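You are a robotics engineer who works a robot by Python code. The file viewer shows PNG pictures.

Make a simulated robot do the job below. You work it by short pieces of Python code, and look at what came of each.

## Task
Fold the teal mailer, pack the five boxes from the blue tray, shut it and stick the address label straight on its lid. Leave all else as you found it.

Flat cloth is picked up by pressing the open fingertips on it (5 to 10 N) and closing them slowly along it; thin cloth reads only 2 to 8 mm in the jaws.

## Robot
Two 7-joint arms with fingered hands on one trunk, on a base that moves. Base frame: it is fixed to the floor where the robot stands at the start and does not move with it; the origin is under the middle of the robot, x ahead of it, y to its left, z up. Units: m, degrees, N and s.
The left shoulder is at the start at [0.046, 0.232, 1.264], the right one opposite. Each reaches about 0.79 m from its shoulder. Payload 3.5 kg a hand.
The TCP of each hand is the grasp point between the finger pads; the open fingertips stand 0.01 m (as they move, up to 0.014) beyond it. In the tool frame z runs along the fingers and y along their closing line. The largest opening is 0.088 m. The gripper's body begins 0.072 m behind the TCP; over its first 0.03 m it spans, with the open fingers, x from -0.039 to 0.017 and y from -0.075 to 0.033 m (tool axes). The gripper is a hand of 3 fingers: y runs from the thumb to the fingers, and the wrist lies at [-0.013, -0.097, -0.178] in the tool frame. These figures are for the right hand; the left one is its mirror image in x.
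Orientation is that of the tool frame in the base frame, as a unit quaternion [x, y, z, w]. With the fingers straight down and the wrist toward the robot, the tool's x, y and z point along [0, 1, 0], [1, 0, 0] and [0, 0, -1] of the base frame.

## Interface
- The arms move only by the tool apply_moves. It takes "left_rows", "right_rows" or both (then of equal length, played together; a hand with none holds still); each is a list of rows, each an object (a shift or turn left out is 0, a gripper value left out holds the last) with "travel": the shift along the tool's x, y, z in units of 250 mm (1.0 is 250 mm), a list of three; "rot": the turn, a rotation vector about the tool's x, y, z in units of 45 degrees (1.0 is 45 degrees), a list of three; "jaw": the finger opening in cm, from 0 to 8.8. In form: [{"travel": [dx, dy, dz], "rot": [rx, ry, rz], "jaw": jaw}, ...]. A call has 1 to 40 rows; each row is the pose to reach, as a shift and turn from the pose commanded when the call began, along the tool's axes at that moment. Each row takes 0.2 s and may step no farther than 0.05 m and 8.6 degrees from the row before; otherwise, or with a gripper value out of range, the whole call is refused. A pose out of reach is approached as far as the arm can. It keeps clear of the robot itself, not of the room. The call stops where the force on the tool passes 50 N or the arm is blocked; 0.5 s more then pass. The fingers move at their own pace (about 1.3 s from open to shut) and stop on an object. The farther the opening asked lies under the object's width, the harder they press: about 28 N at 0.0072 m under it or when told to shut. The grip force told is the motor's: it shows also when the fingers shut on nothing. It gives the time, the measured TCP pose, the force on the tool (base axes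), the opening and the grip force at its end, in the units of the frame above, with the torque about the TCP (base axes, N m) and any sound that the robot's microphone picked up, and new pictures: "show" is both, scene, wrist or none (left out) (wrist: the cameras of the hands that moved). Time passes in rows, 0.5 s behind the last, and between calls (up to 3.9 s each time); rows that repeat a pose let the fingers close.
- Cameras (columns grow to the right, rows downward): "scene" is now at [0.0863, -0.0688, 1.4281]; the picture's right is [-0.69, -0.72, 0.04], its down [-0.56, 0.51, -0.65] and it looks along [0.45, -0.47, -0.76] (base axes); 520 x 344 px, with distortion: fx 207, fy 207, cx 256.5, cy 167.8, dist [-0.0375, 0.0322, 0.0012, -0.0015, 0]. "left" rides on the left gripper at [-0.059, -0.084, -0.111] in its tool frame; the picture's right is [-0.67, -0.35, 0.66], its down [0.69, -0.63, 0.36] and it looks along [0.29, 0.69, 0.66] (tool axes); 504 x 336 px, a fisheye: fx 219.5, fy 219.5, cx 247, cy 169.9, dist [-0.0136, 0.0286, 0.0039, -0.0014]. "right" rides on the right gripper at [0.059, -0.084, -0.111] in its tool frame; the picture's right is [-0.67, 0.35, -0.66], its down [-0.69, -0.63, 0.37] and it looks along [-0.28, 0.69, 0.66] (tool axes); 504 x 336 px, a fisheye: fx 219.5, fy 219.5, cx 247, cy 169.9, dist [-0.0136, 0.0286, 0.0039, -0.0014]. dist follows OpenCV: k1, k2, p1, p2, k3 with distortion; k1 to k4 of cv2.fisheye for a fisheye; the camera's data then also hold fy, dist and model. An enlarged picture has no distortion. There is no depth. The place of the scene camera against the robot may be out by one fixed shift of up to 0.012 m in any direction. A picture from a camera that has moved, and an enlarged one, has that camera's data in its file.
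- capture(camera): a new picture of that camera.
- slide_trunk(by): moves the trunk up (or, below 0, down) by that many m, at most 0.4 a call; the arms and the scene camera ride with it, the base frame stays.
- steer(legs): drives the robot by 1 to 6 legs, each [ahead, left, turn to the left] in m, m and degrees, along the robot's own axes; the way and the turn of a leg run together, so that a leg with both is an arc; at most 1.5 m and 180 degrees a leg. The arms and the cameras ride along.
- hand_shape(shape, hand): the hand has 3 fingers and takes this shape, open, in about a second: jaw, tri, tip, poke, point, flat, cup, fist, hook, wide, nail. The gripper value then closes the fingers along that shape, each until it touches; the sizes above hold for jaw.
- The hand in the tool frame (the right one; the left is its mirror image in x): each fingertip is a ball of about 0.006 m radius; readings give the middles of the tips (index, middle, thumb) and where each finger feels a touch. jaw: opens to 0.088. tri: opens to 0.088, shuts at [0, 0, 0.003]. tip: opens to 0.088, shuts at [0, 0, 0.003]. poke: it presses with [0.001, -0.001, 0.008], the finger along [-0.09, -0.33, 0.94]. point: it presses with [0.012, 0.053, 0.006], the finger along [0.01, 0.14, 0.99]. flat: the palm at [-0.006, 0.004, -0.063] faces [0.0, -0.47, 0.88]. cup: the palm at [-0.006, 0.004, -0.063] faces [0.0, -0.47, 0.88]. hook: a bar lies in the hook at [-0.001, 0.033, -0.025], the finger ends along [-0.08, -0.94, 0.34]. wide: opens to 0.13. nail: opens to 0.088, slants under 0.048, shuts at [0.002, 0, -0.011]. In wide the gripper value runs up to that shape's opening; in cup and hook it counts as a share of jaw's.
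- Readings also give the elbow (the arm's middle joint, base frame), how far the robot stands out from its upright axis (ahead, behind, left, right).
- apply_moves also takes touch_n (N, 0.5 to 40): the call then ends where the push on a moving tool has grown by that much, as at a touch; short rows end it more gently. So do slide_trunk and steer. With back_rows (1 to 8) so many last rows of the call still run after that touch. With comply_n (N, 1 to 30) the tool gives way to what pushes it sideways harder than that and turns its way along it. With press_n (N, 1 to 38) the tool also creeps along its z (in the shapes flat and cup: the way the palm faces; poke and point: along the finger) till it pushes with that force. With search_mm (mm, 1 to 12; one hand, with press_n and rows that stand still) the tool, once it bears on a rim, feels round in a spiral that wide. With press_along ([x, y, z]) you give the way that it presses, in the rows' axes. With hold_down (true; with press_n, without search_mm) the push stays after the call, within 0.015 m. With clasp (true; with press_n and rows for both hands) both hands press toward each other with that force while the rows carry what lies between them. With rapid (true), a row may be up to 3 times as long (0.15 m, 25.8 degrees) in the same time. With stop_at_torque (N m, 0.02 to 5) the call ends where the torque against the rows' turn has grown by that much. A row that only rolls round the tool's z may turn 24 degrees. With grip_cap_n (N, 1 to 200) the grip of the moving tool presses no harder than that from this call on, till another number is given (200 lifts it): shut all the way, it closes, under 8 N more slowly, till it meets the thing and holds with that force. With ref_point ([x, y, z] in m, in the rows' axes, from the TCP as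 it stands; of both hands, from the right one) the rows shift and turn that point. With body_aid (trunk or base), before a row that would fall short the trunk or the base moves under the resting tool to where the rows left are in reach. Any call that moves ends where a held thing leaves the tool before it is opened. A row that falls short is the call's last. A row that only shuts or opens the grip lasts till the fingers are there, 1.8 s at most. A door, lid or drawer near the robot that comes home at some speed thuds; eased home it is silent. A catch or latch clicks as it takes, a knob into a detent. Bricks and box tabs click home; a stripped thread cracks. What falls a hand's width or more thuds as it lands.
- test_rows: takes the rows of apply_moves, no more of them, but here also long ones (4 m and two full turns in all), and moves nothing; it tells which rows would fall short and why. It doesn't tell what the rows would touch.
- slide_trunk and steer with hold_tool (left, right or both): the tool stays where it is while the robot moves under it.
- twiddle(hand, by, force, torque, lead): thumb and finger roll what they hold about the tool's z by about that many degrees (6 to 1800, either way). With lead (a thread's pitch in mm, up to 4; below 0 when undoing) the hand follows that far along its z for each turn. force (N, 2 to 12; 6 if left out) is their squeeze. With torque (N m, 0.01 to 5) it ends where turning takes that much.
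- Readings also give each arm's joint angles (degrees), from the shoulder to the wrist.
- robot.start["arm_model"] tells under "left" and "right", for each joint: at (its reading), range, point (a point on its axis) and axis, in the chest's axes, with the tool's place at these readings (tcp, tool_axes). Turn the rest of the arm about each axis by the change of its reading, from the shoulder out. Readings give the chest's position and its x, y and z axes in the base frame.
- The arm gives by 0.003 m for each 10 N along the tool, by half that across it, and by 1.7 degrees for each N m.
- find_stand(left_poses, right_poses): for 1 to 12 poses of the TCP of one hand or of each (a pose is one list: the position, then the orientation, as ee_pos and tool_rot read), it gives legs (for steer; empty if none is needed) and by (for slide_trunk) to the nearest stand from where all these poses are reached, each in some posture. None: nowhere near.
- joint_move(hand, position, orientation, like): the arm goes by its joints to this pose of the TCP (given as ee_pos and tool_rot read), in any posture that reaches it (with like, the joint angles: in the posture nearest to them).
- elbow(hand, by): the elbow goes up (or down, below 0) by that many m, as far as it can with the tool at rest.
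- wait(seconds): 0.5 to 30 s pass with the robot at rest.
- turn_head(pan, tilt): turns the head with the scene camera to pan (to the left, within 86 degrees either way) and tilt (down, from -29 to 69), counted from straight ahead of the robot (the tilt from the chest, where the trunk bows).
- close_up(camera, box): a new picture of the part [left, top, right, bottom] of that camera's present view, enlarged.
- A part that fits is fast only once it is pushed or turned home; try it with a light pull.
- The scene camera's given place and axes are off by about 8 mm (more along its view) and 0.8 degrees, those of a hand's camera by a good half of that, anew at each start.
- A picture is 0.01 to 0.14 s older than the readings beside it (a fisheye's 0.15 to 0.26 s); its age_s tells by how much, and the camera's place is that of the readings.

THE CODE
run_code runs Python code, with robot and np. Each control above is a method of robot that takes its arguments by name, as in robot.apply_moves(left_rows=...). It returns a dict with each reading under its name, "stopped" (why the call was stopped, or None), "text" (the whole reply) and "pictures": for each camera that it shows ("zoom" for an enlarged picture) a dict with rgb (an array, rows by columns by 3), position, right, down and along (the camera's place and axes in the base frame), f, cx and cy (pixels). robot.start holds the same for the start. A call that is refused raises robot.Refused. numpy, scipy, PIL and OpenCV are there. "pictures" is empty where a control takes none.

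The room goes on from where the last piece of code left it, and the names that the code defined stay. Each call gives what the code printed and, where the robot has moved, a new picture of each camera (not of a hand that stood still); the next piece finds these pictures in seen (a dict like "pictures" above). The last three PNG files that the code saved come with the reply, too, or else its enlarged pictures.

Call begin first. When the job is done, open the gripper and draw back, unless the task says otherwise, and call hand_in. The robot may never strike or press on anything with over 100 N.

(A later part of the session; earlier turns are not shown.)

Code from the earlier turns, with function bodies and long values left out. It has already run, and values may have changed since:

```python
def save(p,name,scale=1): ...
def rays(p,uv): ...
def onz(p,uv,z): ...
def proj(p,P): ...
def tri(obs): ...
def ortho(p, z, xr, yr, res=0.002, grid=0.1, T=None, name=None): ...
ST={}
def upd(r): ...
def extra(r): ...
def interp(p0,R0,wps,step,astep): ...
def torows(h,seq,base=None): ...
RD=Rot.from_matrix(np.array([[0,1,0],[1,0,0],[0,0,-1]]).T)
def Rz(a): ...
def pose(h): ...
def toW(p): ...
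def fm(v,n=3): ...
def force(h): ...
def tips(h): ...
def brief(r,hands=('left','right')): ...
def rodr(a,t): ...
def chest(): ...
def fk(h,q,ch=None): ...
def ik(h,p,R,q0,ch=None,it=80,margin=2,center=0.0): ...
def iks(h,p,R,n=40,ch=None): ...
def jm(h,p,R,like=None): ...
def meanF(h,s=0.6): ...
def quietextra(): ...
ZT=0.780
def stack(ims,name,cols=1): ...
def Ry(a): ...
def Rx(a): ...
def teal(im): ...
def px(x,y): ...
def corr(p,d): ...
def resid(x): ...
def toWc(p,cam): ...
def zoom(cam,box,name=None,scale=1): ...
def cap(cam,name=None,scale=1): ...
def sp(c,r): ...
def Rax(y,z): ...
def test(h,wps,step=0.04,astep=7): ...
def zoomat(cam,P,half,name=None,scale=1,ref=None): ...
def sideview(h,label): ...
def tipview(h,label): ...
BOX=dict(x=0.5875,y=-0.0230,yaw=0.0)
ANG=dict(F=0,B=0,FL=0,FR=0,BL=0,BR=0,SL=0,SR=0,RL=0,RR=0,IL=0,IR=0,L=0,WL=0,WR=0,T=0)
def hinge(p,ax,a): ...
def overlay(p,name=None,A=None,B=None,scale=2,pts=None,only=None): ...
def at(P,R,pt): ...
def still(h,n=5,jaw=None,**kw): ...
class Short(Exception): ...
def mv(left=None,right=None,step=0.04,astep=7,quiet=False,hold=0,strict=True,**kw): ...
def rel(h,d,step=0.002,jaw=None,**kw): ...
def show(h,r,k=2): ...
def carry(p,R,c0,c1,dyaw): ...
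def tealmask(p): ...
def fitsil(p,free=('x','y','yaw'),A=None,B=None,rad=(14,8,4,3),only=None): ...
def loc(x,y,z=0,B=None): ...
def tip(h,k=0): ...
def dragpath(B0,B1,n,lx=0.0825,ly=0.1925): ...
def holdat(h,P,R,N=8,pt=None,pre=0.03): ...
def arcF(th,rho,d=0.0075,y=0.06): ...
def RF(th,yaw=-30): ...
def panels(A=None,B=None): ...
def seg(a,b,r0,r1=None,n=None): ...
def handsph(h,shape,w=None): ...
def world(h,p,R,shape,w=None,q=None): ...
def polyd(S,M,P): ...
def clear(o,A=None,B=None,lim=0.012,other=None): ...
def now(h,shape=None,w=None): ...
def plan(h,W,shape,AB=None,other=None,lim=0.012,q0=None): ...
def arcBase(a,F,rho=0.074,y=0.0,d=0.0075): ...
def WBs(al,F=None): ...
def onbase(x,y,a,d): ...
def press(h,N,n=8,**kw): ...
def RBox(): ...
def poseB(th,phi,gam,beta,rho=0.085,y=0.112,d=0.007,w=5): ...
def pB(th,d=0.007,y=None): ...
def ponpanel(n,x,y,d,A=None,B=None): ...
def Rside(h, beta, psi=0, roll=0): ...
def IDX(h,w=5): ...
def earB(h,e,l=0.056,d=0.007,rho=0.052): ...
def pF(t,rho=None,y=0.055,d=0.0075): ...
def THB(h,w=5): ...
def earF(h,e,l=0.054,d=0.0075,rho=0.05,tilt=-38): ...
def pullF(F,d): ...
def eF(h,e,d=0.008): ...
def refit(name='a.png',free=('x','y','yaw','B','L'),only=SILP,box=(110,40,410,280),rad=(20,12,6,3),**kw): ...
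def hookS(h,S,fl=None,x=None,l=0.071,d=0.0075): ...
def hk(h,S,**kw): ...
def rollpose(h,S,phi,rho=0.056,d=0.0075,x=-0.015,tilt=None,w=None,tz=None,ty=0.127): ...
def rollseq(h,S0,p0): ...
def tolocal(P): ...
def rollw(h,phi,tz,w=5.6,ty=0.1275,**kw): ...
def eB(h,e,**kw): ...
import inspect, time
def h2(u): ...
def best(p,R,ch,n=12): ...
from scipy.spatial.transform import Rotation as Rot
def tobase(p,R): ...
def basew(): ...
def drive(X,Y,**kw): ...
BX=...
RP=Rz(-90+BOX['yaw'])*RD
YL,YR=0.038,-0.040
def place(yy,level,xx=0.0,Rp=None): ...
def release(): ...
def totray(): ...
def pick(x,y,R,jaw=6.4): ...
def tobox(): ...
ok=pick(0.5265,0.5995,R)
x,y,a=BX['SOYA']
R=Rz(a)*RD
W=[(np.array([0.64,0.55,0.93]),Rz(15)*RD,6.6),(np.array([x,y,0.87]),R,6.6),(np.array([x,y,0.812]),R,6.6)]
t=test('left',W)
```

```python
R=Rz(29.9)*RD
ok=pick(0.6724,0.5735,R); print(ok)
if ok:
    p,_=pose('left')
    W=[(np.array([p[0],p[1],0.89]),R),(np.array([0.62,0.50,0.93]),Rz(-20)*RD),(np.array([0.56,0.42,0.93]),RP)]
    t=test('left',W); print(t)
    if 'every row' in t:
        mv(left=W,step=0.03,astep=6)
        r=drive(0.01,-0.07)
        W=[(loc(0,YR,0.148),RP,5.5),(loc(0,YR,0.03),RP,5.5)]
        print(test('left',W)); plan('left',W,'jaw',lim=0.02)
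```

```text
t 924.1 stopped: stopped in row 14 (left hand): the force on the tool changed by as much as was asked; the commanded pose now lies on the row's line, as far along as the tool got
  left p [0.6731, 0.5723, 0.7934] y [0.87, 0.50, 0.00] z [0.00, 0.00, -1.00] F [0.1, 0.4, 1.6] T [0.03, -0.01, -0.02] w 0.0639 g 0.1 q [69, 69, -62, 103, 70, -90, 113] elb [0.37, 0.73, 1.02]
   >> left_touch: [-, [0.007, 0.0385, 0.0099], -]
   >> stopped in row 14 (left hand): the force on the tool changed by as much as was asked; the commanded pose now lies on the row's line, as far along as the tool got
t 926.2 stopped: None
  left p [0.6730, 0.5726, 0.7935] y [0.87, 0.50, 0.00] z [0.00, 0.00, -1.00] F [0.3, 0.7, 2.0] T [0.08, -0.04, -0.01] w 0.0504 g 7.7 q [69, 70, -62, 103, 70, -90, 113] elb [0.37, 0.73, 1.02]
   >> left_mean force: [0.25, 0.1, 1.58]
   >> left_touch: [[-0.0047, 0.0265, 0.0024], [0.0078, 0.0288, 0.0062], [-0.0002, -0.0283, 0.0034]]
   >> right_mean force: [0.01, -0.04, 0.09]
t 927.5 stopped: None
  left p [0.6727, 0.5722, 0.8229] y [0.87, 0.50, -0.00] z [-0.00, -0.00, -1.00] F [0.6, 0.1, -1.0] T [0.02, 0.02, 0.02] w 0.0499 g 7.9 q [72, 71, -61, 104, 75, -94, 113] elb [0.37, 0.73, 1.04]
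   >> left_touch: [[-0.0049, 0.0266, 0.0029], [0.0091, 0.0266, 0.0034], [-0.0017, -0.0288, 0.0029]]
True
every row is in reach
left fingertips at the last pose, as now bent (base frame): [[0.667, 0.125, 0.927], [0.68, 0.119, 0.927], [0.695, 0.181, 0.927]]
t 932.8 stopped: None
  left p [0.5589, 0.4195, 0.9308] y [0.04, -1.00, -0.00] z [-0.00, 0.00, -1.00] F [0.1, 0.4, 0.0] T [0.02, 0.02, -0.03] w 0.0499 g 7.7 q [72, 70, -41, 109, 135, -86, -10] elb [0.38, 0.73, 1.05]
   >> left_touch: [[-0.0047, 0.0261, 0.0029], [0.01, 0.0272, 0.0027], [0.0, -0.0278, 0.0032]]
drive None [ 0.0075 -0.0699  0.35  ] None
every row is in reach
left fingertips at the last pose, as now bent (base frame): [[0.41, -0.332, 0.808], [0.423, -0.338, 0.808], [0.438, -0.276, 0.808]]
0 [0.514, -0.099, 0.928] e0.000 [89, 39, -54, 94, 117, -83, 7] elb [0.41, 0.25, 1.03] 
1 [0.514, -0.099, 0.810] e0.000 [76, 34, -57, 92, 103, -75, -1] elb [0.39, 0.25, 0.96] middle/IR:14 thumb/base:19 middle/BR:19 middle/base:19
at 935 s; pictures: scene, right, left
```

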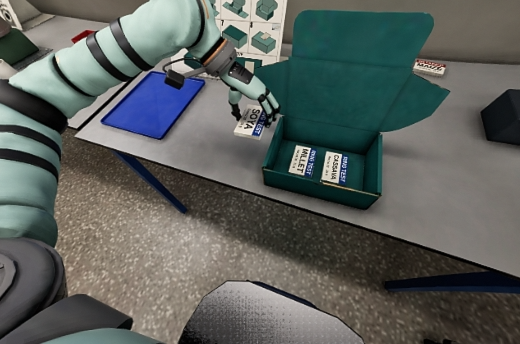

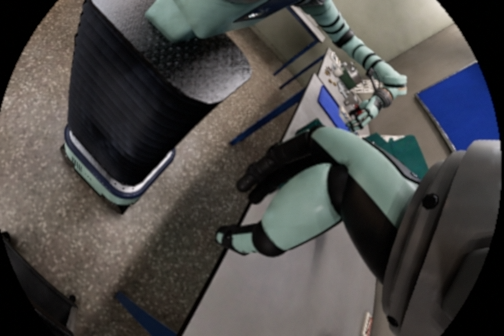

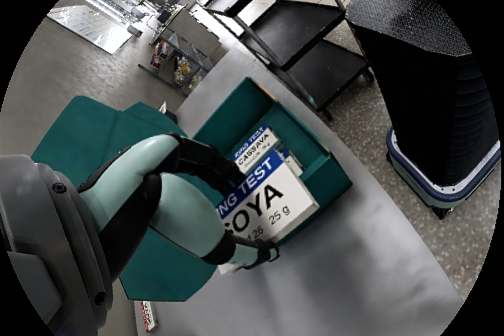

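```python
r=place(YR,2,xx=0.0)
if pose('left')[0][2]<0.816:
    release()
    mv(left=[(np.array([0.44,0.16,0.96]),Rz(-60)*RD,6.0)],step=0.04)
    r=robot.turn_head(pan=0,tilt=40); upd(r)
    zoomat('scene',loc(0,0,0.02),60,'a.png',2)
    pp=cap('scene'); overlay(pp,'b.png')
```

```text
t 939.0 stopped: None
  left p [0.5147, -0.0976, 0.8204] y [0.05, -1.00, -0.00] z [0.00, 0.00, -1.00] F [0.5, 0.2, -0.7] T [0.01, 0.03, 0.00] w 0.05 g 8.1 q [78, 36, -57, 94, 105, -74, -0] elb [0.39, 0.25, 0.97]
   >> left_touch: [[-0.0049, 0.0256, 0.0037], [0.0086, 0.0265, 0.0032], [-0.0015, -0.0274, 0.0029]]
t 941.5 stopped: stopped in row 10 (left hand): the force on the tool changed by as much as was asked; the commanded pose now lies on the row's line, as far along as the tool got
  left p [0.5143, -0.0995, 0.8148] y [0.04, -1.00, 0.00] z [0.00, -0.00, -1.00] F [0.2, 0.4, 0.1] T [0.00, 0.04, 0.01] w 0.0512 g 7.8 q [77, 36, -57, 94, 104, -74, -2] elb [0.39, 0.25, 0.97]
   >> left_touch: [[-0.0049, 0.0269, 0.0032], [0.0084, 0.0258, 0.003], [-0.0004, -0.0283, 0.0033]]
   >> stopped in row 10 (left hand): the force on the tool changed by as much as was asked; the commanded pose now lies on the row's line, as far along as the tool got
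t 942.7 stopped: None
  left p [0.5154, -0.0981, 0.8158] y [0.04, -1.00, 0.01] z [0.01, -0.00, -1.00] F [-0.5, -0.4, 0.0] T [0.00, -0.01, 0.02] w 0.0612 g 0.1 q [77, 36, -57, 94, 104, -74, -2] elb [0.39, 0.25, 0.97]
   >> left_mean force: [0.0, 0.08, 0.16]
   >> right_mean force: [0.1, 0.27, -0.29]
t 945.0 stopped: None
  left p [0.5135, -0.0999, 0.9293] y [0.04, -1.00, 0.01] z [0.01, -0.00, -1.00] F [0.2, -1.8, 0.8] T [-0.02, 0.04, -0.03] w 0.0615 g 0.1 q [90, 40, -54, 96, 118, -82, 7] elb [0.40, 0.25, 1.04]
t 947.1 stopped: None
  left p [0.4394, 0.1601, 0.9604] y [0.50, -0.87, -0.01] z [-0.00, 0.00, -1.00] F [0.2, 0.7, -0.4] T [0.02, -0.00, -0.02] w 0.0615 g 0.1 q [64, 98, -36, 128, 130, -66, 6] elb [0.19, 0.45, 1.12]
at 948 s; pictures: scene, left, a.png, b.png
```

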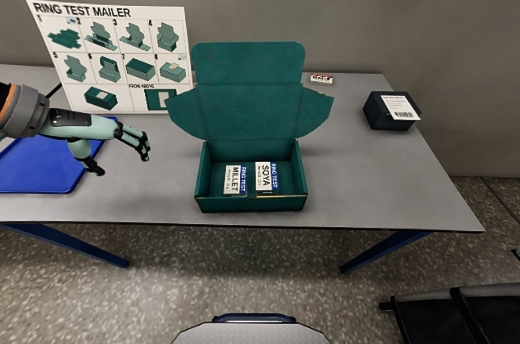

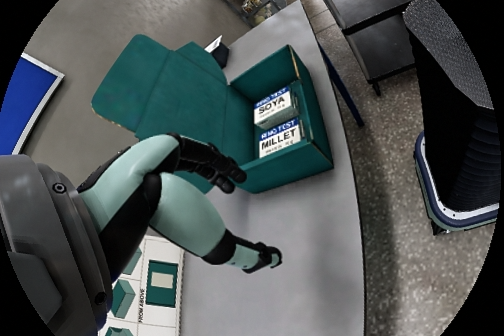

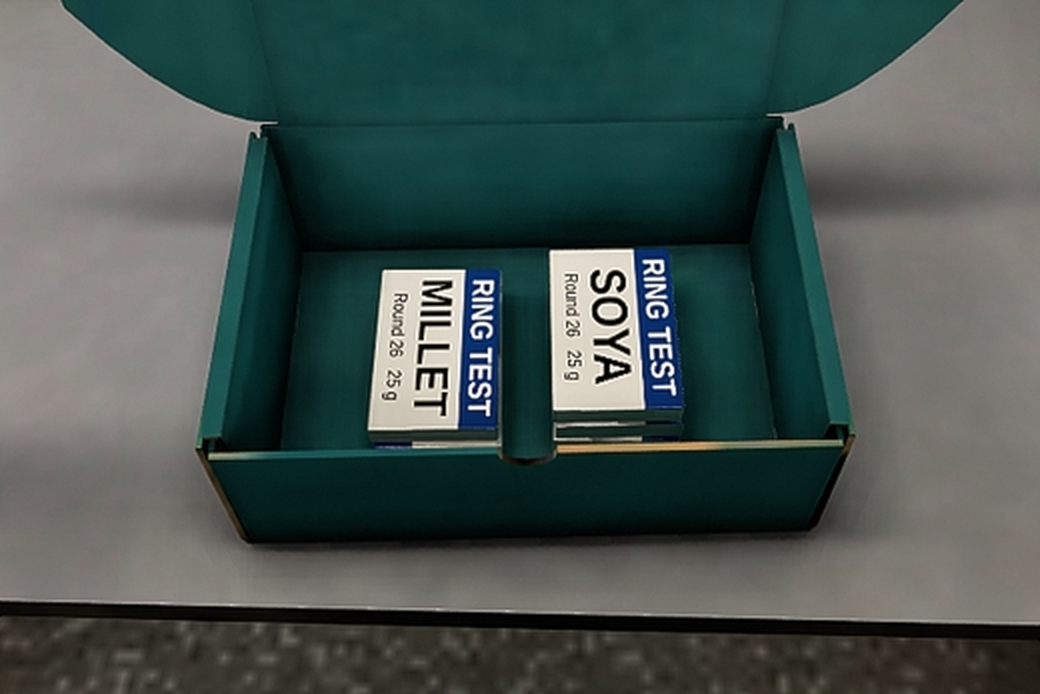

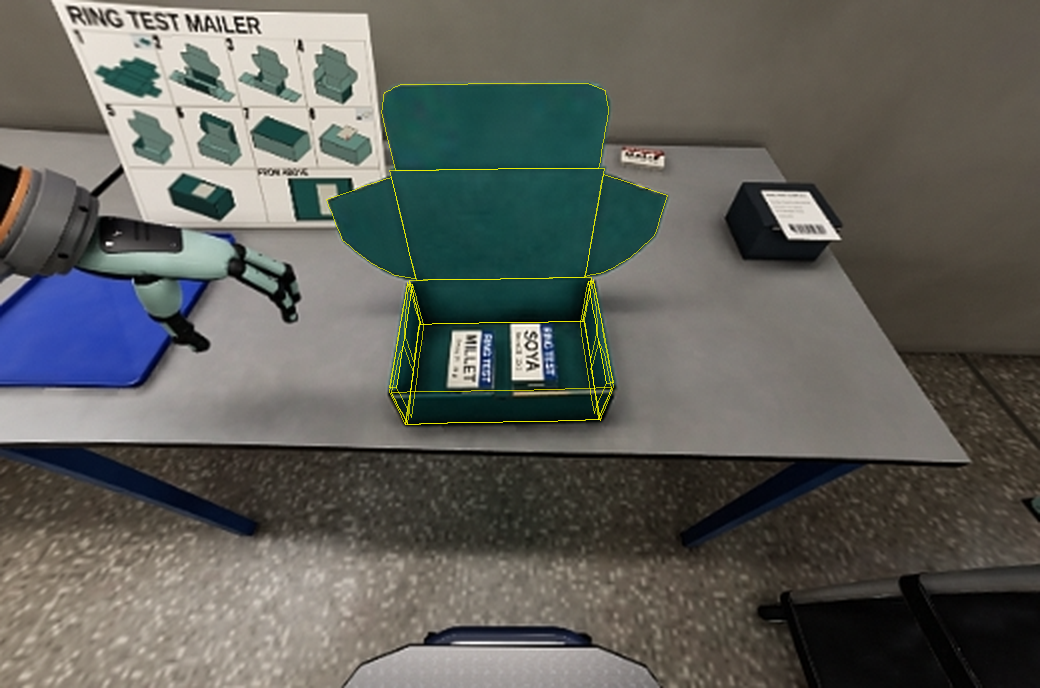

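```python
import types
fs=[k for k,v in globals().items() if isinstance(v,types.FunctionType) and v.__code__.co_filename.startswith('code')]
print([(k,globals()[k].__code__.co_filename) for k in fs])
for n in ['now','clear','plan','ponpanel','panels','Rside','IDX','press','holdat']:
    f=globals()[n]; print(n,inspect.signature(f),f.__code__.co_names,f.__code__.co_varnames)
o=now('left'); print(type(o), o if len(str(o))<3000 else str(o)[:3000])
P=panels(); print(type(P), P.keys() if isinstance(P,dict) else len(P)); print(P['WL']); print(P['T'])
```

```text
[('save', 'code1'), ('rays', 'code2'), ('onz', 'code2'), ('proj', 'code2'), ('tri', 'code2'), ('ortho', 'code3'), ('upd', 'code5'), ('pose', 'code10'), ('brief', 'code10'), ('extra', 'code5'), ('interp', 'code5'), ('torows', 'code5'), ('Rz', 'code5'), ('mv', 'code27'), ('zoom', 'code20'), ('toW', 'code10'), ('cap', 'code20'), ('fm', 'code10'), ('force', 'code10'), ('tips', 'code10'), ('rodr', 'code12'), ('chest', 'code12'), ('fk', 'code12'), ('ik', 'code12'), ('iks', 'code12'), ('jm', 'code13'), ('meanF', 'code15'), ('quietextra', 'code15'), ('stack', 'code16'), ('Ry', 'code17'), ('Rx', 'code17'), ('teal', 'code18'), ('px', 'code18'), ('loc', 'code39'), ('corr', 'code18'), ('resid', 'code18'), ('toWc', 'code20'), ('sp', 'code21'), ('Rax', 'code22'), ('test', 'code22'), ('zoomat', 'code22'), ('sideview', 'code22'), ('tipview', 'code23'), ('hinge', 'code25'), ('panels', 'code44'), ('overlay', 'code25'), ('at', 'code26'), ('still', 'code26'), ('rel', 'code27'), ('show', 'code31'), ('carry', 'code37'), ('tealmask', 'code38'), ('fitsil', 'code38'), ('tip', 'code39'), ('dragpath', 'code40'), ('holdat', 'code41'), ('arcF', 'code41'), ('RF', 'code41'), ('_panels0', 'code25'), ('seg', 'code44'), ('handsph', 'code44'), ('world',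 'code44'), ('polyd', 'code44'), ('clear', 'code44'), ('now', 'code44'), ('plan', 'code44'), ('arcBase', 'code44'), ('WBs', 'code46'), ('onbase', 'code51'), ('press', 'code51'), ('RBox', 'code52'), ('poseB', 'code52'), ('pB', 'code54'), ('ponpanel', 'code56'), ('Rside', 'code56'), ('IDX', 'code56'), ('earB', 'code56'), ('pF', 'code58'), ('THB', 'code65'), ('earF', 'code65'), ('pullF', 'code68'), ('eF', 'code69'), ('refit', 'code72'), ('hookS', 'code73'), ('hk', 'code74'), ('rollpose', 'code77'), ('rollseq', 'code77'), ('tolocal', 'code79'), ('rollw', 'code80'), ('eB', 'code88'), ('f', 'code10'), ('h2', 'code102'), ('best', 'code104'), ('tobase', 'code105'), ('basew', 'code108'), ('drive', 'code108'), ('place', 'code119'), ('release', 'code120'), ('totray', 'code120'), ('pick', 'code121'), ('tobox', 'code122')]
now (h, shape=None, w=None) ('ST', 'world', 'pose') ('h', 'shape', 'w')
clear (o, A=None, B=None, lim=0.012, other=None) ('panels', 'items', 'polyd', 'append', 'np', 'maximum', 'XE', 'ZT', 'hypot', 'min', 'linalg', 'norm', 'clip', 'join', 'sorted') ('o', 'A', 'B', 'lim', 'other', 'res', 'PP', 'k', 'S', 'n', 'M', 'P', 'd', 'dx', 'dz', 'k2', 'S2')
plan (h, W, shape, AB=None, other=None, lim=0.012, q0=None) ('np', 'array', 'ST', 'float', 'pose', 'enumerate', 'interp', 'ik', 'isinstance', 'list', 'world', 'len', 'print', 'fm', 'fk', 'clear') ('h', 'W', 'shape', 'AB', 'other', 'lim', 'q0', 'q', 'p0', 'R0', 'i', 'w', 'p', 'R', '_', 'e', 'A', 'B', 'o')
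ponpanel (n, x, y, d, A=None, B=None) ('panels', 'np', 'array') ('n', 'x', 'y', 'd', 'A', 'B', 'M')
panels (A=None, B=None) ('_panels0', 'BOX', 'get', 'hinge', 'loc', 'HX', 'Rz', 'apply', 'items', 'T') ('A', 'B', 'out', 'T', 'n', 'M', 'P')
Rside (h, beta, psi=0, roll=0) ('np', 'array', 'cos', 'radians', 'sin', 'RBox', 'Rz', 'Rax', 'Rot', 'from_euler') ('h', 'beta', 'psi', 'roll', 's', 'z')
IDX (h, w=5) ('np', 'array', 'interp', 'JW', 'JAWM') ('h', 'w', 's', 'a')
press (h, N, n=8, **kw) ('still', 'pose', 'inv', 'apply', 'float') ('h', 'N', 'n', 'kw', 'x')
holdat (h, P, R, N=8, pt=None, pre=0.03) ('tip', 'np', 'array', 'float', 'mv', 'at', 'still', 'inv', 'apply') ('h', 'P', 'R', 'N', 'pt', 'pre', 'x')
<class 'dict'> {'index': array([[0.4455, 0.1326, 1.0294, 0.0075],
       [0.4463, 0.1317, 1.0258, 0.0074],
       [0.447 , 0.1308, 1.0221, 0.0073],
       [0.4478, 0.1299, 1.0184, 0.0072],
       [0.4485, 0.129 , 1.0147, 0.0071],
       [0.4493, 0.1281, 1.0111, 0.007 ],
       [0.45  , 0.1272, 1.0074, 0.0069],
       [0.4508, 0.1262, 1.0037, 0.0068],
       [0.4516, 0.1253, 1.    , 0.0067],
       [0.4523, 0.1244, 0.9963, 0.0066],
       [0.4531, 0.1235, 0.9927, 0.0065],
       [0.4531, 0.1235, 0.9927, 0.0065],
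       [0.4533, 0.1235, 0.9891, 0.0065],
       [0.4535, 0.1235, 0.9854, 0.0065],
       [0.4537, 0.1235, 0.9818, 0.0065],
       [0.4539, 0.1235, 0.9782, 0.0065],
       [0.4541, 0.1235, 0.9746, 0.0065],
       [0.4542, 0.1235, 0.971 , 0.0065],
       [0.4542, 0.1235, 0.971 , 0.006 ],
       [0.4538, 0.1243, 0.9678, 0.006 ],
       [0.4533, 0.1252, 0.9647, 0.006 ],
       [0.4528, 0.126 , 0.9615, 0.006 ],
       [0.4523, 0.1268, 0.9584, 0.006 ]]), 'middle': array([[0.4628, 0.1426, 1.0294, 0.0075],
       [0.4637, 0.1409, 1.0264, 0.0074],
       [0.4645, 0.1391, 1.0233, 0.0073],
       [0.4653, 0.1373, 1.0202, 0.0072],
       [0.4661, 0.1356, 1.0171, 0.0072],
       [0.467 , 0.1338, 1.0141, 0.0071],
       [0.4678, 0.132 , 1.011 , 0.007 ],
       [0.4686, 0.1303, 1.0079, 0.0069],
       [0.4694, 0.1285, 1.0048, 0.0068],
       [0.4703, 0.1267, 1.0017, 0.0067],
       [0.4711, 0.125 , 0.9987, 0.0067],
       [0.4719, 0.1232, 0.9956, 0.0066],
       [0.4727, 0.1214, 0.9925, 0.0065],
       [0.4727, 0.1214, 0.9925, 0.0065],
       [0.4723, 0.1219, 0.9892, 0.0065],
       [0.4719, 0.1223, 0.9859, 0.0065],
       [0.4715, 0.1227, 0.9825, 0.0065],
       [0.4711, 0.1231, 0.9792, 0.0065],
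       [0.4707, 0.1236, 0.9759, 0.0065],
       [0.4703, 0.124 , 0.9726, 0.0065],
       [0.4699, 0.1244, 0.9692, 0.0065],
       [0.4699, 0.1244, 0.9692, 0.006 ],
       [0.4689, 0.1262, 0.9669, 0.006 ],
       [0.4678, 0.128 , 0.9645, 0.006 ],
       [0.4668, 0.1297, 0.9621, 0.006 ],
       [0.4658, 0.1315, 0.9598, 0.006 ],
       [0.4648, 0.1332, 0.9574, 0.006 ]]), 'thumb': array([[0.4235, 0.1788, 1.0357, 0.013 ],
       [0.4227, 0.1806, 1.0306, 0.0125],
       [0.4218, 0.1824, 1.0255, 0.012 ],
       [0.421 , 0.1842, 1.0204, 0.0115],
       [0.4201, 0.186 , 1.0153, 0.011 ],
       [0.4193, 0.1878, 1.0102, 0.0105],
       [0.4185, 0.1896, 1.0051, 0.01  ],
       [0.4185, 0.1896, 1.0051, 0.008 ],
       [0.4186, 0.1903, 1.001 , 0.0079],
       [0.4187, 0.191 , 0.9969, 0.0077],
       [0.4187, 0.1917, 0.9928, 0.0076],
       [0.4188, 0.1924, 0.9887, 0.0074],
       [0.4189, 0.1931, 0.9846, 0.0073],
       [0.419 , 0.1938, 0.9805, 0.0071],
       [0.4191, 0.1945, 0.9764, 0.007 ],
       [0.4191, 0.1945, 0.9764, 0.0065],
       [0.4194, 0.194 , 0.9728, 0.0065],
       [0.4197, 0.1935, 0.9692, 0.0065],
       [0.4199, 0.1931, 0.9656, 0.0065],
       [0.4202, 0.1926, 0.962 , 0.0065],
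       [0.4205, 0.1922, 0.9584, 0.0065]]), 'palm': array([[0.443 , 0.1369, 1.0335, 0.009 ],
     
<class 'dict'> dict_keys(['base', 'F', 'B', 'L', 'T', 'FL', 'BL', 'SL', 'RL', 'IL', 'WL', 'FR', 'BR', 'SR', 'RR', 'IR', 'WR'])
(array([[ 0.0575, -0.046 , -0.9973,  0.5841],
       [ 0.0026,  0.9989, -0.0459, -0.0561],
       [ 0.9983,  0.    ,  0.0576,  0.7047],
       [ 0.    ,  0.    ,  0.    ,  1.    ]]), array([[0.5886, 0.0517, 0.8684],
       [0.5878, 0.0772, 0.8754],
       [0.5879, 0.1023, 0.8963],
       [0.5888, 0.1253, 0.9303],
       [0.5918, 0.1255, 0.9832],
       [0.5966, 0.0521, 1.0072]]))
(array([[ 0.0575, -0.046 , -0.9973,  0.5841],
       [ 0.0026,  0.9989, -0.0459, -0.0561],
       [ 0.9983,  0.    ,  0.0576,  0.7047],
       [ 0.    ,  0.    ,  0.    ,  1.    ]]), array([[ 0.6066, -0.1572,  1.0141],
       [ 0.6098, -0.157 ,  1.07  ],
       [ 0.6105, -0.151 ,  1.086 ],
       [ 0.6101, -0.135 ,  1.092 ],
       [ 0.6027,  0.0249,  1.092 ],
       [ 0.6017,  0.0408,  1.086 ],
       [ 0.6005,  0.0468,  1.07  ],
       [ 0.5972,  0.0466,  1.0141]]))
at 948 s; pictures: none, as the robot has not moved
```

```python
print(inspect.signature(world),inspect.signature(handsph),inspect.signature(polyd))
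for sh,w in [('poke',0),('point',0),('jaw',0),('jaw',5)]:
    hs=handsph('left',sh,w) if len(inspect.signature(handsph).parameters)>=3 else None
    print(sh,w,{k:(v.shape,v[-1].round(4).tolist()) for k,v in hs.items()})
print(ponpanel('WL',0.1615+0.052,0.1575,0.007), ponpanel('WL',0.1615+0.052,0.1575,0.007,dict(ANG,WL=90)), ponpanel('WR',0.1615+0.052,-0.1575,0.007,dict(ANG,WR=90)))
print(polyd(now('left')['index'],*panels()['WL']))
```

```text
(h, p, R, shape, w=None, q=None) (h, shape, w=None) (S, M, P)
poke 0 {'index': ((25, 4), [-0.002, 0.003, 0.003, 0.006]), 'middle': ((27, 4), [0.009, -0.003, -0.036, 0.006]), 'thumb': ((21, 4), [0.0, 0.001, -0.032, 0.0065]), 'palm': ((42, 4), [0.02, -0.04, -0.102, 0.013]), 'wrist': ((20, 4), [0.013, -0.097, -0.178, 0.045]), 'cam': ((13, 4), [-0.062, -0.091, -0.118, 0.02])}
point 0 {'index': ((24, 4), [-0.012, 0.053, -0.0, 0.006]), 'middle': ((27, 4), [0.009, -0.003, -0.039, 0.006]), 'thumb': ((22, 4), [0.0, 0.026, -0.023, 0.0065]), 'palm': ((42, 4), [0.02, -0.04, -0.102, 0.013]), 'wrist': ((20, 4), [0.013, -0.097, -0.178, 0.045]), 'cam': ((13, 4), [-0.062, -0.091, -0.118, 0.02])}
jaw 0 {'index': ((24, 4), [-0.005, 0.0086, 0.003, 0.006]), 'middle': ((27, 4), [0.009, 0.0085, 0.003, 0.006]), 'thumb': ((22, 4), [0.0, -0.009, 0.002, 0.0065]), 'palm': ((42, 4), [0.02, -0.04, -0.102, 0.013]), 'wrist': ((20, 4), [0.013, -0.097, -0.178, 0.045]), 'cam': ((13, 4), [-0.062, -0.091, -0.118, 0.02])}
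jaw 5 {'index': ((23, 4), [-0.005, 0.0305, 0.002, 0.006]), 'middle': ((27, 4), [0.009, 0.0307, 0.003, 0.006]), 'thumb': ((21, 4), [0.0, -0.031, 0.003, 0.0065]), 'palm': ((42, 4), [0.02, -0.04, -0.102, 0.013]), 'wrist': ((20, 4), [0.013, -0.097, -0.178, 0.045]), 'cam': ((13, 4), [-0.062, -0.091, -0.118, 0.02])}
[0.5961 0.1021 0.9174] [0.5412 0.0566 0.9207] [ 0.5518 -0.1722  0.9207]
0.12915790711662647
at 948 s; pictures: none, as the robot has not moved
```

```python
def mind(o,PP,skip=(),names=None):
    best_=(9,None)
    for k,S in o.items():
        for n,(M,P) in PP.items():
            if names and n not in names: continue
            S2=S
            for (kk,nn,cut) in skip:
                if kk==k and nn==n: S2=S[:-cut]
            d=polyd(S2,M,P)
            if d<best_[0]: best_=(d,k+'/'+n)
        d=(S[:,2]-S[:,3]).min()-ZT
        if d<best_[0]: best_=(d,k+'/table')
    return best_
U0,V0=0.055,0.050
states=[(0,0),(20,10),(35,18),(55,14),(75,6),(92,0),(112,-8)]
PPs=[panels(dict(ANG,WL=W_,L=L_)) for W_,L_ in states]
cps=[ponpanel('WL',0.1615+U0,0.1075+V0,0.007,dict(ANG,WL=W_,L=L_)) for W_,L_ in states]
res=[]
t0=time.time()
for sh,w in [('poke',0),('point',0),('jaw',0),('jaw',8)]:
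    tp=handsph('left',sh,w)['index'][-1,:3]
    for az in (-75,-90,-105,-120):
      for el in (0,-20,-40):
        zv=np.array([np.cos(np.radians(el))*np.cos(np.radians(az)),np.cos(np.radians(el))*np.sin(np.radians(az)),np.sin(np.radians(el))])
        for roll in (-30,0,30,60,90,120):
            y0=np.cross([0,0,1.],zv); y0/=np.linalg.norm(y0)   # +X when z=-Y
            x0=np.cross(y0,zv)
            dn=x0 if x0[2]<0 else -x0
            yv=np.cos(np.radians(roll))*y0+np.sin(np.radians(roll))*dn
            R=RBox()*Rax(yv,zv)
            m=(9,None)
            for PP,c in zip(PPs,cps):
                o=world('left',at(c,R,tp),R,sh,w)
                d=mind(o,PP,skip=[('index','WL',8)],names=('WL','L','SL','RL','T','B'))
                if d[0]<m[0]: m=d
                if m[0]<-0.004: break
            res.append((round(m[0]*1000,1),m[1],sh,w,az,el,roll))
res.sort(key=lambda t:-t[0])
for r_ in res[:40]: print(r_)
print(time.time()-t0)
```

```text
(np.float64(8.5), 'middle/WL', 'poke', 0, -120, 0, 90)
(np.float64(7.8), 'index/WL', 'point', 0, -120, 0, 0)
(np.float64(7.5), 'thumb/WL', 'point', 0, -120, 0, 30)
(np.float64(7.1), 'index/WL', 'point', 0, -120, -20, -30)
(np.float64(6.5), 'index/WL', 'point', 0, -120, -20, 0)
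(np.float64(5.8), 'thumb/WL', 'poke', 0, -120, 0, 60)
(np.float64(5.4), 'middle/WL', 'poke', 0, -120, -20, 90)
(np.float64(5.1), 'middle/WL', 'poke', 0, -120, 0, 120)
(np.float64(5.0), 'thumb/WL', 'poke', 0, -90, 0, -30)
(np.float64(5.0), 'thumb/WL', 'point', 0, -120, -20, 30)
(np.float64(5.0), 'index/WL', 'point', 0, -120, -40, -30)
(np.float64(4.7), 'middle/WL', 'point', 0, -120, 0, 120)
(np.float64(4.2), 'index/WL', 'point', 0, -120, -40, 0)
(np.float64(3.8), 'thumb/WL', 'poke', 0, -105, 0, 90)
(np.float64(3.2), 'middle/WL', 'poke', 0, -105, 0, -30)
(np.float64(3.2), 'middle/WL', 'poke', 0, -105, 0, 0)
(np.float64(3.2), 'middle/WL', 'jaw', 8, -120, -40, 0)
(np.float64(2.9), 'index/WL', 'point', 0, -105, 0, 30)
(np.float64(2.8), 'index/WL', 'poke', 0, -75, 0, -30)
(np.float64(2.8), 'thumb/WL', 'poke', 0, -90, 0, 0)
(np.float64(2.7), 'index/WL', 'point', 0, -105, 0, 0)
(np.float64(2.1), 'thumb/WL', 'poke', 0, -120, -20, 60)
(np.float64(1.7), 'middle/WL', 'poke', 0, -105, 0, 120)
(np.float64(1.7), 'index/WL', 'point', 0, -105, -20, -30)
(np.float64(1.4), 'index/WL', 'point', 0, -105, -20, 30)
(np.float64(1.4), 'thumb/WL', 'point', 0, -120, 0, 60)
(np.float64(1.3), 'thumb/WL', 'poke', 0, -75, 0, 0)
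(np.float64(1.3), 'middle/WL', 'poke', 0, -105, -20, -30)
(np.float64(1.3), 'index/WL', 'jaw', 8, -105, -40, 0)
(np.float64(1.2), 'thumb/WL', 'point', 0, -105, 0, 60)
(np.float64(1.1), 'thumb/WL', 'point', 0, -120, -40, 30)
(np.float64(1.0), 'middle/WL', 'poke', 0, -105, -20, 90)
(np.float64(0.9), 'thumb/WL', 'poke', 0, -120, -20, 30)
(np.float64(0.9), 'index/WL', 'point', 0, -105, -20, 0)
(np.float64(0.9), 'middle/WL', 'jaw', 8, -105, -20, 0)
(np.float64(0.6), 'thumb/WL', 'poke', 0, -90, -20, -30)
(np.float64(0.6), 'middle/WL', 'poke', 0, -120, -20, 120)
(np.float64(0.3), 'middle/WL', 'jaw', 8, -120, -20, 0)
(np.float64(0.1), 'thumb/WL', 'poke', 0, -105, 0, 30)
(np.float64(-0.2), 'index/WL', 'poke', 0, -90, 0, 120)
8.550986766815186
at 948 s; pictures: none, as the robot has not moved
```

```python
def Rdir(h,az,el,roll):
    s=1 if h=='left' else -1
    zv=np.array([np.cos(np.radians(el))*np.cos(np.radians(az)),np.cos(np.radians(el))*np.sin(np.radians(az)),np.sin(np.radians(el))])
    y0=np.cross([0,0,1.],zv); y0/=np.linalg.norm(y0)
    x0=np.cross(y0,zv); dn=x0 if x0[2]<0 else -x0
    yv=np.cos(np.radians(roll))*y0+np.sin(np.radians(roll))*dn
    m=np.array([1,s,1.])
    return RBox()*Rax(yv*m,zv*m)
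res=[]
for sh,w in [('poke',0),('point',0),('jaw',0)]:
    tp=handsph('left',sh,w)['index'][-1,:3]
    for az0,az1 in [(-100,-70),(-115,-70),(-130,-70),(-115,-90),(-130,-90)]:
      for el in (0,-15,-30):
        for roll in (-15,15,45,75):
            m=(9,None)
            for (W_,L_),PP,c in zip(states,PPs,cps):
                R=Rdir('left',az0+(az1-az0)*min(W_/90,1),el,roll)
                o=world('left',at(c,R,tp),R,sh,w)
                d=mind(o,PP,skip=[('index','WL',12)]+([('middle','WL',0+1)] if 0 else []),names=('WL','L','SL','RL','T','B'))
                if d[0]<m[0]: m=(d[0],d[1]+str(W_))
                if m[0]<0: break
            res.append((round(m[0]*1000,1),m[1],sh,az0,az1,el,roll))
res.sort(key=lambda t:-t[0])
for r_ in res[:25]:
    _,_,sh,az0,az1,el,roll=r_
    tp=handsph('left',sh,0)['index'][-1,:3]
    out=[]
    for c,az in ((cps[0],az0),(cps[-1],az1)):
        R=Rdir('left',az,el,roll)
        q,e=ik('left',at(c,R,tp),R,np.array(ST['left_joint angles']))
        out.append((q.round().astype(int).tolist(),round(float(e),3)))
    print(r_,out)
```

```text
(np.float64(16.2), 'thumb/WL0', 'point', -130, -90, 0, -15) [([50, 28, 8, 55, 162, -121, 36], 0.0), ([23, 49, -24, 116, 154, -11, -22], 0.0)]
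(np.float64(16.1), 'thumb/WL35', 'point', -130, -70, 0, -15) [([50, 28, 8, 55, 162, -121, 36], 0.0), ([34, 58, -49, 127, 111, 42, -8], 0.0)]
(np.float64(15.7), 'thumb/WL0', 'point', -130, -70, -15, -15) [([52, 39, -7, 59, 162, -112, 23], 0.0), ([16, 30, -15, 133, 31, -41, 91], 0.0)]
(np.float64(15.7), 'thumb/WL0', 'point', -130, -90, -15, -15) [([52, 39, -7, 59, 162, -112, 23], 0.0), ([35, 69, -39, 122, 130, 2, 2], 0.0)]
(np.float64(14.5), 'index/WL0', 'point', -115, -70, 0, -15) [([37, 41, -9, 77, 162, -79, 12], 0.0), ([34, 58, -49, 127, 111, 42, -8], 0.0)]
(np.float64(14.5), 'index/WL0', 'point', -115, -90, 0, -15) [([37, 41, -9, 77, 162, -79, 12], 0.0), ([23, 49, -24, 116, 154, -11, -22], 0.0)]
(np.float64(13.4), 'thumb/WL0', 'point', -130, -70, -30, -15) [([56, 52, -24, 66, 162, -98, 9], 0.0), ([30, 52, -26, 138, 30, -58, 118], 0.0)]
(np.float64(13.4), 'thumb/WL0', 'point', -130, -90, -30, -15) [([56, 52, -24, 66, 162, -98, 9], 0.0), ([37, 71, -32, 126, 61, -21, 81], 0.0)]
(np.float64(11.9), 'thumb/WL0', 'poke', -130, -70, 0, 75) [([77, 38, -23, 41, 162, -148, 127], 0.003), ([67, 77, -55, 122, 88, -37, 170], 0.043)]
(np.float64(11.9), 'thumb/WL0', 'poke', -130, -90, 0, 75) [([77, 38, -23, 41, 162, -148, 127], 0.003), ([78, 76, -68, 108, 138, -42, 123], 0.0)]
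(np.float64(11.8), 'thumb/WL0', 'poke', -130, -70, 0, -15) [([60, 28, 2, 44, 162, -118, 31], 0.0), ([35, 58, -41, 122, 121, 32, -7], 0.0)]
(np.float64(11.8), 'thumb/WL0', 'poke', -130, -90, 0, -15) [([60, 28, 2, 44, 162, -118, 31], 0.0), ([32, 50, -26, 109, 154, -13, -16], 0.0)]
(np.float64(11.3), 'thumb/WL0', 'point', -130, -90, 0, 15) [([50, 47, -15, 69, 162, -102, 54], 0.0), ([54, 80, -59, 129, 136, 14, 33], 0.0)]
(np.float64(10.8), 'index/WL0', 'point', -115, -70, -15, -15) [([42, 54, -21, 81, 162, -72, 5], 0.0), ([16, 30, -15, 133, 31, -41, 91], 0.0)]
(np.float64(10.8), 'index/WL0', 'point', -115, -90, -15, -15) [([42, 54, -21, 81, 162, -72, 5], 0.0), ([35, 69, -39, 122, 130, 2, 2], 0.0)]
(np.float64(10.4), 'index/WL0', 'point', -100, -70, 0, -15) [([29, 48, -16, 93, 162, -47, -6], 0.0), ([34, 58, -49, 127, 111, 42, -8], 0.0)]
(np.float64(10.0), 'thumb/WL35', 'point', -130, -70, 0, 15) [([50, 47, -15, 69, 162, -102, 54], 0.0), ([79, 74, -91, 139, 135, 64, 13], 0.0)]
(np.float64(9.7), 'thumb/WL0', 'poke', -130, -70, -15, -15) [([61, 38, -13, 51, 162, -109, 20], 0.0), ([24, 32, -11, 127, 39, -42, 89], 0.0)]
(np.float64(9.7), 'thumb/WL0', 'poke', -130, -90, -15, -15) [([61, 38, -13, 51, 162, -109, 20], 0.0), ([45, 68, -42, 115, 129, -2, 10], 0.0)]
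(np.float64(9.6), 'thumb/WL35', 'point', -115, -90, 0, 15) [([43, 63, -27, 89, 162, -63, 37], 0.0), ([54, 80, -59, 129, 136, 14, 33], 0.0)]
(np.float64(9.3), 'thumb/WL0', 'poke', -130, -70, 0, 15) [([60, 43, -21, 55, 162, -103, 50], 0.0), ([80, 76, -89, 130, 137, 52, 22], 0.0)]
(np.float64(9.3), 'thumb/WL0', 'poke', -130, -90, 0, 15) [([60, 43, -21, 55, 162, -103, 50], 0.0), ([55, 74, -56, 117, 135, 5, 39], 0.0)]
(np.float64(9.1), 'thumb/WL0', 'poke', -130, -70, -15, 75) [([88, 54, -62, 56, 162, -114, 103], 0.0), ([120, 76, -112, 121, 97, -29, 170], 0.058)]
(np.float64(9.1), 'thumb/WL0', 'poke', -130, -90, -15, 75) [([88, 54, -62, 56, 162, -114, 103], 0.0), ([85, 74, -68, 109, 125, -57, 145], 0.0)]
(np.float64(8.9), 'thumb/WL0', 'poke', -130, -70, 0, 45) [([69, 48, -35, 55, 162, -110, 79], 0.0), ([40, 57, -26, 128, 57, -56, 170], 0.0)]
at 948 s; pictures: none, as the robot has not moved
```

```python
RNG=np.array(robot.start['arm_model']['left']['range'])
RNGR=np.array(robot.start['arm_model']['right']['range']); print(RNGR)
def marg(h,q):
    Rg=RNG if h=='left' else RNGR
    return float(np.minimum(q-Rg[:,0],Rg[:,1]-q).min())
def follow(h,W,q0,ch=None):
    q=np.array(q0,float); qs=[]; em=0; p0,R0=W[0][:2]
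    for w in W:
        p1,R1=w[:2]
        n=int(max(1,np.linalg.norm(p1-p0)/0.02,np.degrees((R1*R0.inv()).magnitude())/8))
        for t in np.linspace(0,1,n+1)[1:]:
            q,e=ik(h,p0+(p1-p0)*t,Rot.from_rotvec((R1*R0.inv()).as_rotvec()*t)*R0,q,ch=ch,it=40)
            em=max(em,e)
        qs.append(q.copy()); p0,R0=p1,R1
    return np.array(qs),em
def wingpath(h,sh,az0,az1,el,roll,Ws=(0,20,40,60,80,95,110),V=0.052,U=0.055):
    s=1 if h=='left' else -1; nm='WL' if h=='left' else 'WR'
    tp=handsph(h,sh,0)['index'][-1,:3]; out=[]
    for W_ in Ws:
        c=ponpanel(nm,0.1615+U,s*(0.1075+V),0.007,dict(ANG,**{nm:W_}))
        R=Rdir(h,az0+(az1-az0)*np.clip(W_/90,0,1),el,roll)
        out.append((at(c,R,tp),R))
    return out
for sh,az0,az1,el,roll in [('point',-115,-90,0,-15),('point',-115,-90,-15,-15),('point',-115,-95,-30,-15),('point',-115,-90,0,15),('point',-125,-95,-20,10),('point',-130,-100,-40,0)]:
    W=wingpath('left',sh,az0,az1,el,roll)
    s=iks('left',*W[0],n=24); seen_=[]
    print(sh,az0,az1,el,roll)
    for m,q,e in s:
        if any(np.abs(q-q2).max()<30 for q2 in seen_): continue
        seen_.append(q); qs,em=follow('left',W,q)
        print('   ',round(min(marg('left',v) for v in qs)),round(em,3),qs[0].round().astype(int),qs[-1].round().astype(int),e.round(2))
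        if len(seen_)>3: break
```

```text
[[ -66.  170.]
 [ -23.  147.]
 [-147.  147.]
 [   2.  144.]
 [-164.  164.]
 [-164.  164.]
 [-172.  172.]]
point -115 -90 0 -15
    26 0.0 [ 64  68 -75  78   4  73 109] [ 34  65 -46 118  60  21  64] [0.3 0.4 1. ]
    25 0.0 [  77   68  -95   78 -120  -79  -37] [  63   74  -84  119  -82  -47 -110] [0.32 0.39 1.03]
    27 0.0 [ 43  56 -33  77 -32  70 134] [ 21  51 -26 117 -20  11 141] [0.26 0.39 0.91]
    7 0.0 [  41   15   26   77  138 -111   40] [ 21 -16  25 117 101 -90  38] [0.27 0.24 0.81]
point -115 -90 -15 -15
    19 0.0 [ 81  74 -94  82   7  67 104] [ 53  79 -65 125  93  21  35] [0.31 0.4  1.06]
    17 0.0 [ 48  63 -38  81 -37  65 135] [ 32  68 -36 124 -23  -2 155] [0.27 0.41 0.95]
    19 0.0 [  42   22   21   81  134 -110   37] [ 21  -4  18 123  93 -90  46] [0.27 0.27 0.82]
    19 0.0 [  83   73  -97   82 -134  -68  -41] [  61   81  -75  125  -75  -27 -131] [0.31 0.4  1.06]
point -115 -95 -30 -15
    20 0.0 [  43   28   15   86  128 -109   36] [ 26  13  12 124  93 -93  53] [0.28 0.29 0.84]
    2 0.0 [ 52  69 -40  86 -46  60 141] [ 58  84 -62 125 -31  -2 170] [0.27 0.42 0.98]
    18 0.0 [  98   77 -112   87 -140  -59  -47] [  72   86  -78  126  -74   -9 -142] [0.31 0.4  1.11]
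    2 0.001 [  41   37    6   85 -106   96  150] [  28    5   17  124 -150  103  170] [0.27 0.33 0.86]
point -115 -90 0 15
    15 0.0 [  39   27   15   88  132 -105   74] [ 20   6  11 129  87 -85  90] [0.26 0.29 0.83]
    15 0.0 [ 71  78 -76  90  -7  57 154] [ 32  69 -33 129  40 -14 134] [0.28 0.42 1.05]
    3 0.0 [  37   46   -4   88  -83   81 -169] [  19   38   -7  129 -125   47 -110] [0.25 0.36 0.87]
point -125 -95 -20 10
    15 0.0 [  47   37    7   82  136 -112   61] [ 27  23   5 129  87 -89  92] [0.29 0.32 0.87]
    2 0.0 [ 77  76 -75  84 -30  65 152] [ 77  87 -79 131   6 -12 170] [0.29 0.41 1.06]
    14 0.0 [ 111   72 -127   83 -138  -67  -17] [  48   80  -44  130 -132   21  -75] [0.32 0.37 1.15]
    2 0.112 [  46   38    5   82 -114  110  169] [  32   -7   23  130 -162  124  170] [0.29 0.33 0.87]
point -130 -100 -40 0
    17 0.0 [  51   40    2   81  133 -115   43] [ 33  34   1 127  91 -94  81] [0.31 0.33 0.9 ]
    2 0.0 [ 73  73 -60  82 -54  70 146] [ 119   85 -122  129   -7   -9  170] [0.3  0.41 1.05]
    3 0.0 [ 120    9  136   82   -9 -150  -17] [ 136  -18  144  128    5 -136  -21] [0.41 0.1  1.13]
    2 0.0 [ 107   75 -114   82 -162  -63  -23] [ 111   87 -112  130 -162    9  -45] [0.32 0.38 1.14]
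at 948 s; pictures: none, as the robot has not moved
```

```python
r=robot.slide_trunk(by=0.06); upd(r); brief(r); print(chest())
RH=RBox()*Rz(25)*RD
pT=np.array([0.40,-0.25,1.0])
q0=np.array(ST['right_joint angles'])
q1,e=ik('right',pT,RH,np.array([50,60,-55,120,60,-80,80.])); print(q1.round(),e)
print([fk('right',q0+(q1-q0)*t)[0].round(2).tolist() for t in np.linspace(0,1,9)])
plan('right',[(pT,RH,4),(loc(0,YR,0.14),RH,4),(loc(0,YR,0.044),RH,4)],'jaw',AB=None,q0=q1,lim=0.03)
```

```text
t 949.6 stopped: None
  left p [0.4407, 0.1613, 1.0221] y [0.50, -0.87, -0.01] z [-0.01, 0.00, -1.00] F [0.0, 0.2, -0.4] T [-0.02, -0.01, 0.02] w 0.0615 g 0.2 q [58, 88, -33, 122, 127, -73, 9] elb [0.20, 0.45, 1.16]
  right p [0.2865, -0.4357, 1.0280] y [-0.02, 1.00, -0.02] z [-0.01, -0.02, -1.00] F [0.3, -0.1, -0.2] T [-0.03, -0.00, -0.02] w 0.0285 g 0.2 q [34, 142, -46, 125, -32, 76, 50] elb [0.04, -0.52, 1.34]
(array([ 0.032 , -0.0707,  1.1288]), array([[ 0.9864, -0.0062,  0.1642],
       [ 0.0061,  1.    ,  0.0008],
       [-0.1642,  0.0002,  0.9864]]))
[ 60.  84. -36. 142.  97. -85.  77.] 0.02098035473329127
[[0.29, -0.43, 1.03], [0.35, -0.39, 1.03], [0.41, -0.35, 1.05], [0.46, -0.33, 1.07], [0.48, -0.31, 1.07], [0.49, -0.3, 1.06], [0.48, -0.29, 1.04], [0.45, -0.27, 1.02], [0.41, -0.26, 1.0]]
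0 [0.400, -0.250, 1.000] e0.023 [65, 86, -41, 142, 95, -81, 76] elb [0.22, -0.58, 1.16] 
1 [0.514, -0.099, 0.920] e0.000 [74, 44, -60, 113, 75, -89, 81] elb [0.36, -0.43, 1.07] 
2 [0.514, -0.099, 0.824] e0.000 [64, 40, -64, 107, 59, -80, 77] elb [0.34, -0.43, 1.01] middle/B:27 middle/L:29
at 950 s; pictures: scene, right, left
```

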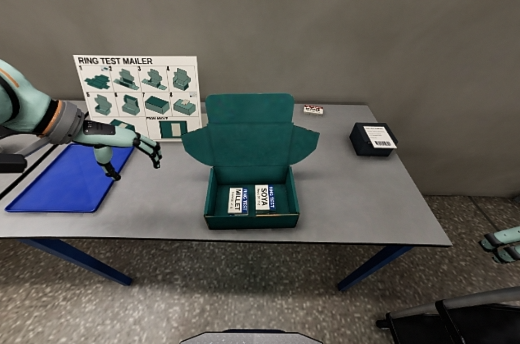

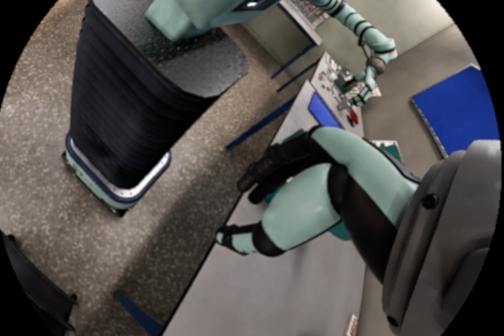

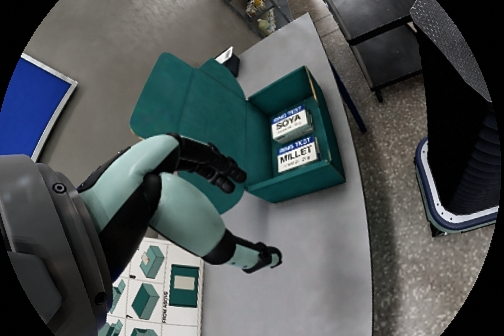

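```python
pT=np.array([0.48,-0.37,0.97])
q1,e=ik('right',pT,RH,np.array([50,60,-55,120,60,-80,80.])); print(q1.round(),e)
path=[fk('right',q0+(q1-q0)*t)[0] for t in np.linspace(0,1,9)]
print([p.round(2).tolist() for p in path])
if e<0.002 and max(p[1] for p in path)<-0.33:
    r=jm('right',pT,RH,list(map(float,q1)))
    r=robot.hand_shape(shape='point',hand='left'); upd(r); print(r['left_fingertips'])
    WP=wingpath('left','point',-115,-95,-25,-15)
    pre=(WP[0][0]+np.array([0.015,0.06,0.0]),WP[0][1])
    W=[(np.array([0.50,0.24,0.97]),Rdir('left',-90,-50,-5)),pre,(WP[0][0]+np.array([0.012,0,0]),WP[0][1])]+WP
    print(test('left',W))
    plan('left',W,'point',AB=[(ANG,BOX)]*3+[(dict(ANG,WL=w),BOX) for w in (0,20,40,60,80,95,110)],lim=0.02)
```

```text
[ 51.  97. -41. 122. 101. -56.  34.] 7.0154046604420785e-06
[[0.29, -0.43, 1.03], [0.35, -0.4, 1.04], [0.42, -0.39, 1.06], [0.47, -0.39, 1.07], [0.51, -0.4, 1.07], [0.53, -0.41, 1.06], [0.53, -0.41, 1.03], [0.51, -0.39, 1.0], [0.48, -0.37, 0.97]]
t 952.8 stopped: None
  right p [0.4805, -0.3696, 0.9702] y [0.89, 0.46, -0.00] z [-0.00, -0.00, -1.00] F [-0.3, 0.1, 0.1] T [0.02, -0.02, 0.00] w 0.0285 g 0.1 q [53, 98, -42, 123, 101, -57, 35] elb [0.17, -0.60, 1.17]
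[[-0.012, 0.0541, -0.0016], [0.0081, -0.0068, -0.0425], [-0.0161, 0.0289, -0.0231]]
every row is in reach
left fingertips at the last pose, as now bent (base frame): [[0.509, -0.189, 0.924], [0.486, -0.118, 0.91], [0.496, -0.158, 0.93]]
0 [0.500, 0.240, 0.970] e0.000 [29, 98, -29, 113, 127, -29, 28] elb [0.14, 0.47, 1.16] 
1 [0.571, 0.192, 0.897] e0.000 [46, 47, -19, 54, 159, -93, 1] elb [0.27, 0.36, 0.97] 
2 [0.568, 0.132, 0.897] e0.000 [43, 43, -17, 65, 148, -83, 4] elb [0.26, 0.34, 0.95] index/WL:12 thumb/WL:16
3 [0.556, 0.132, 0.897] e0.000 [40, 43, -15, 69, 146, -83, 5] elb [0.25, 0.35, 0.94] index/WL:0 thumb/WL:14
4 [0.536, 0.128, 0.899] e0.000 [33, 44, -11, 81, 140, -74, 8] elb [0.22, 0.36, 0.93] index/WL:-0 thumb/WL:16
5 [0.517, 0.116, 0.899] e0.000 [26, 44, -10, 92, 132, -65, 11] elb [0.19, 0.37, 0.91] index/WL:-0
6 [0.503, 0.100, 0.900] e0.000 [21, 43, -9, 100, 123, -56, 15] elb [0.17, 0.37, 0.90] index/WL:0
7 [0.494, 0.080, 0.901] e0.000 [19, 43, -11, 107, 112, -47, 21] elb [0.15, 0.37, 0.90] index/WL:0
8 [0.492, 0.065, 0.901] e0.000 [18, 42, -13, 111, 104, -43, 26] elb [0.15, 0.36, 0.90] index/WL:0
9 [0.493, 0.051, 0.901] e0.000 [19, 41, -15, 111, 100, -42, 29] elb [0.16, 0.36, 0.89] index/WL:0
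at 954 s; pictures: scene, right, left
```

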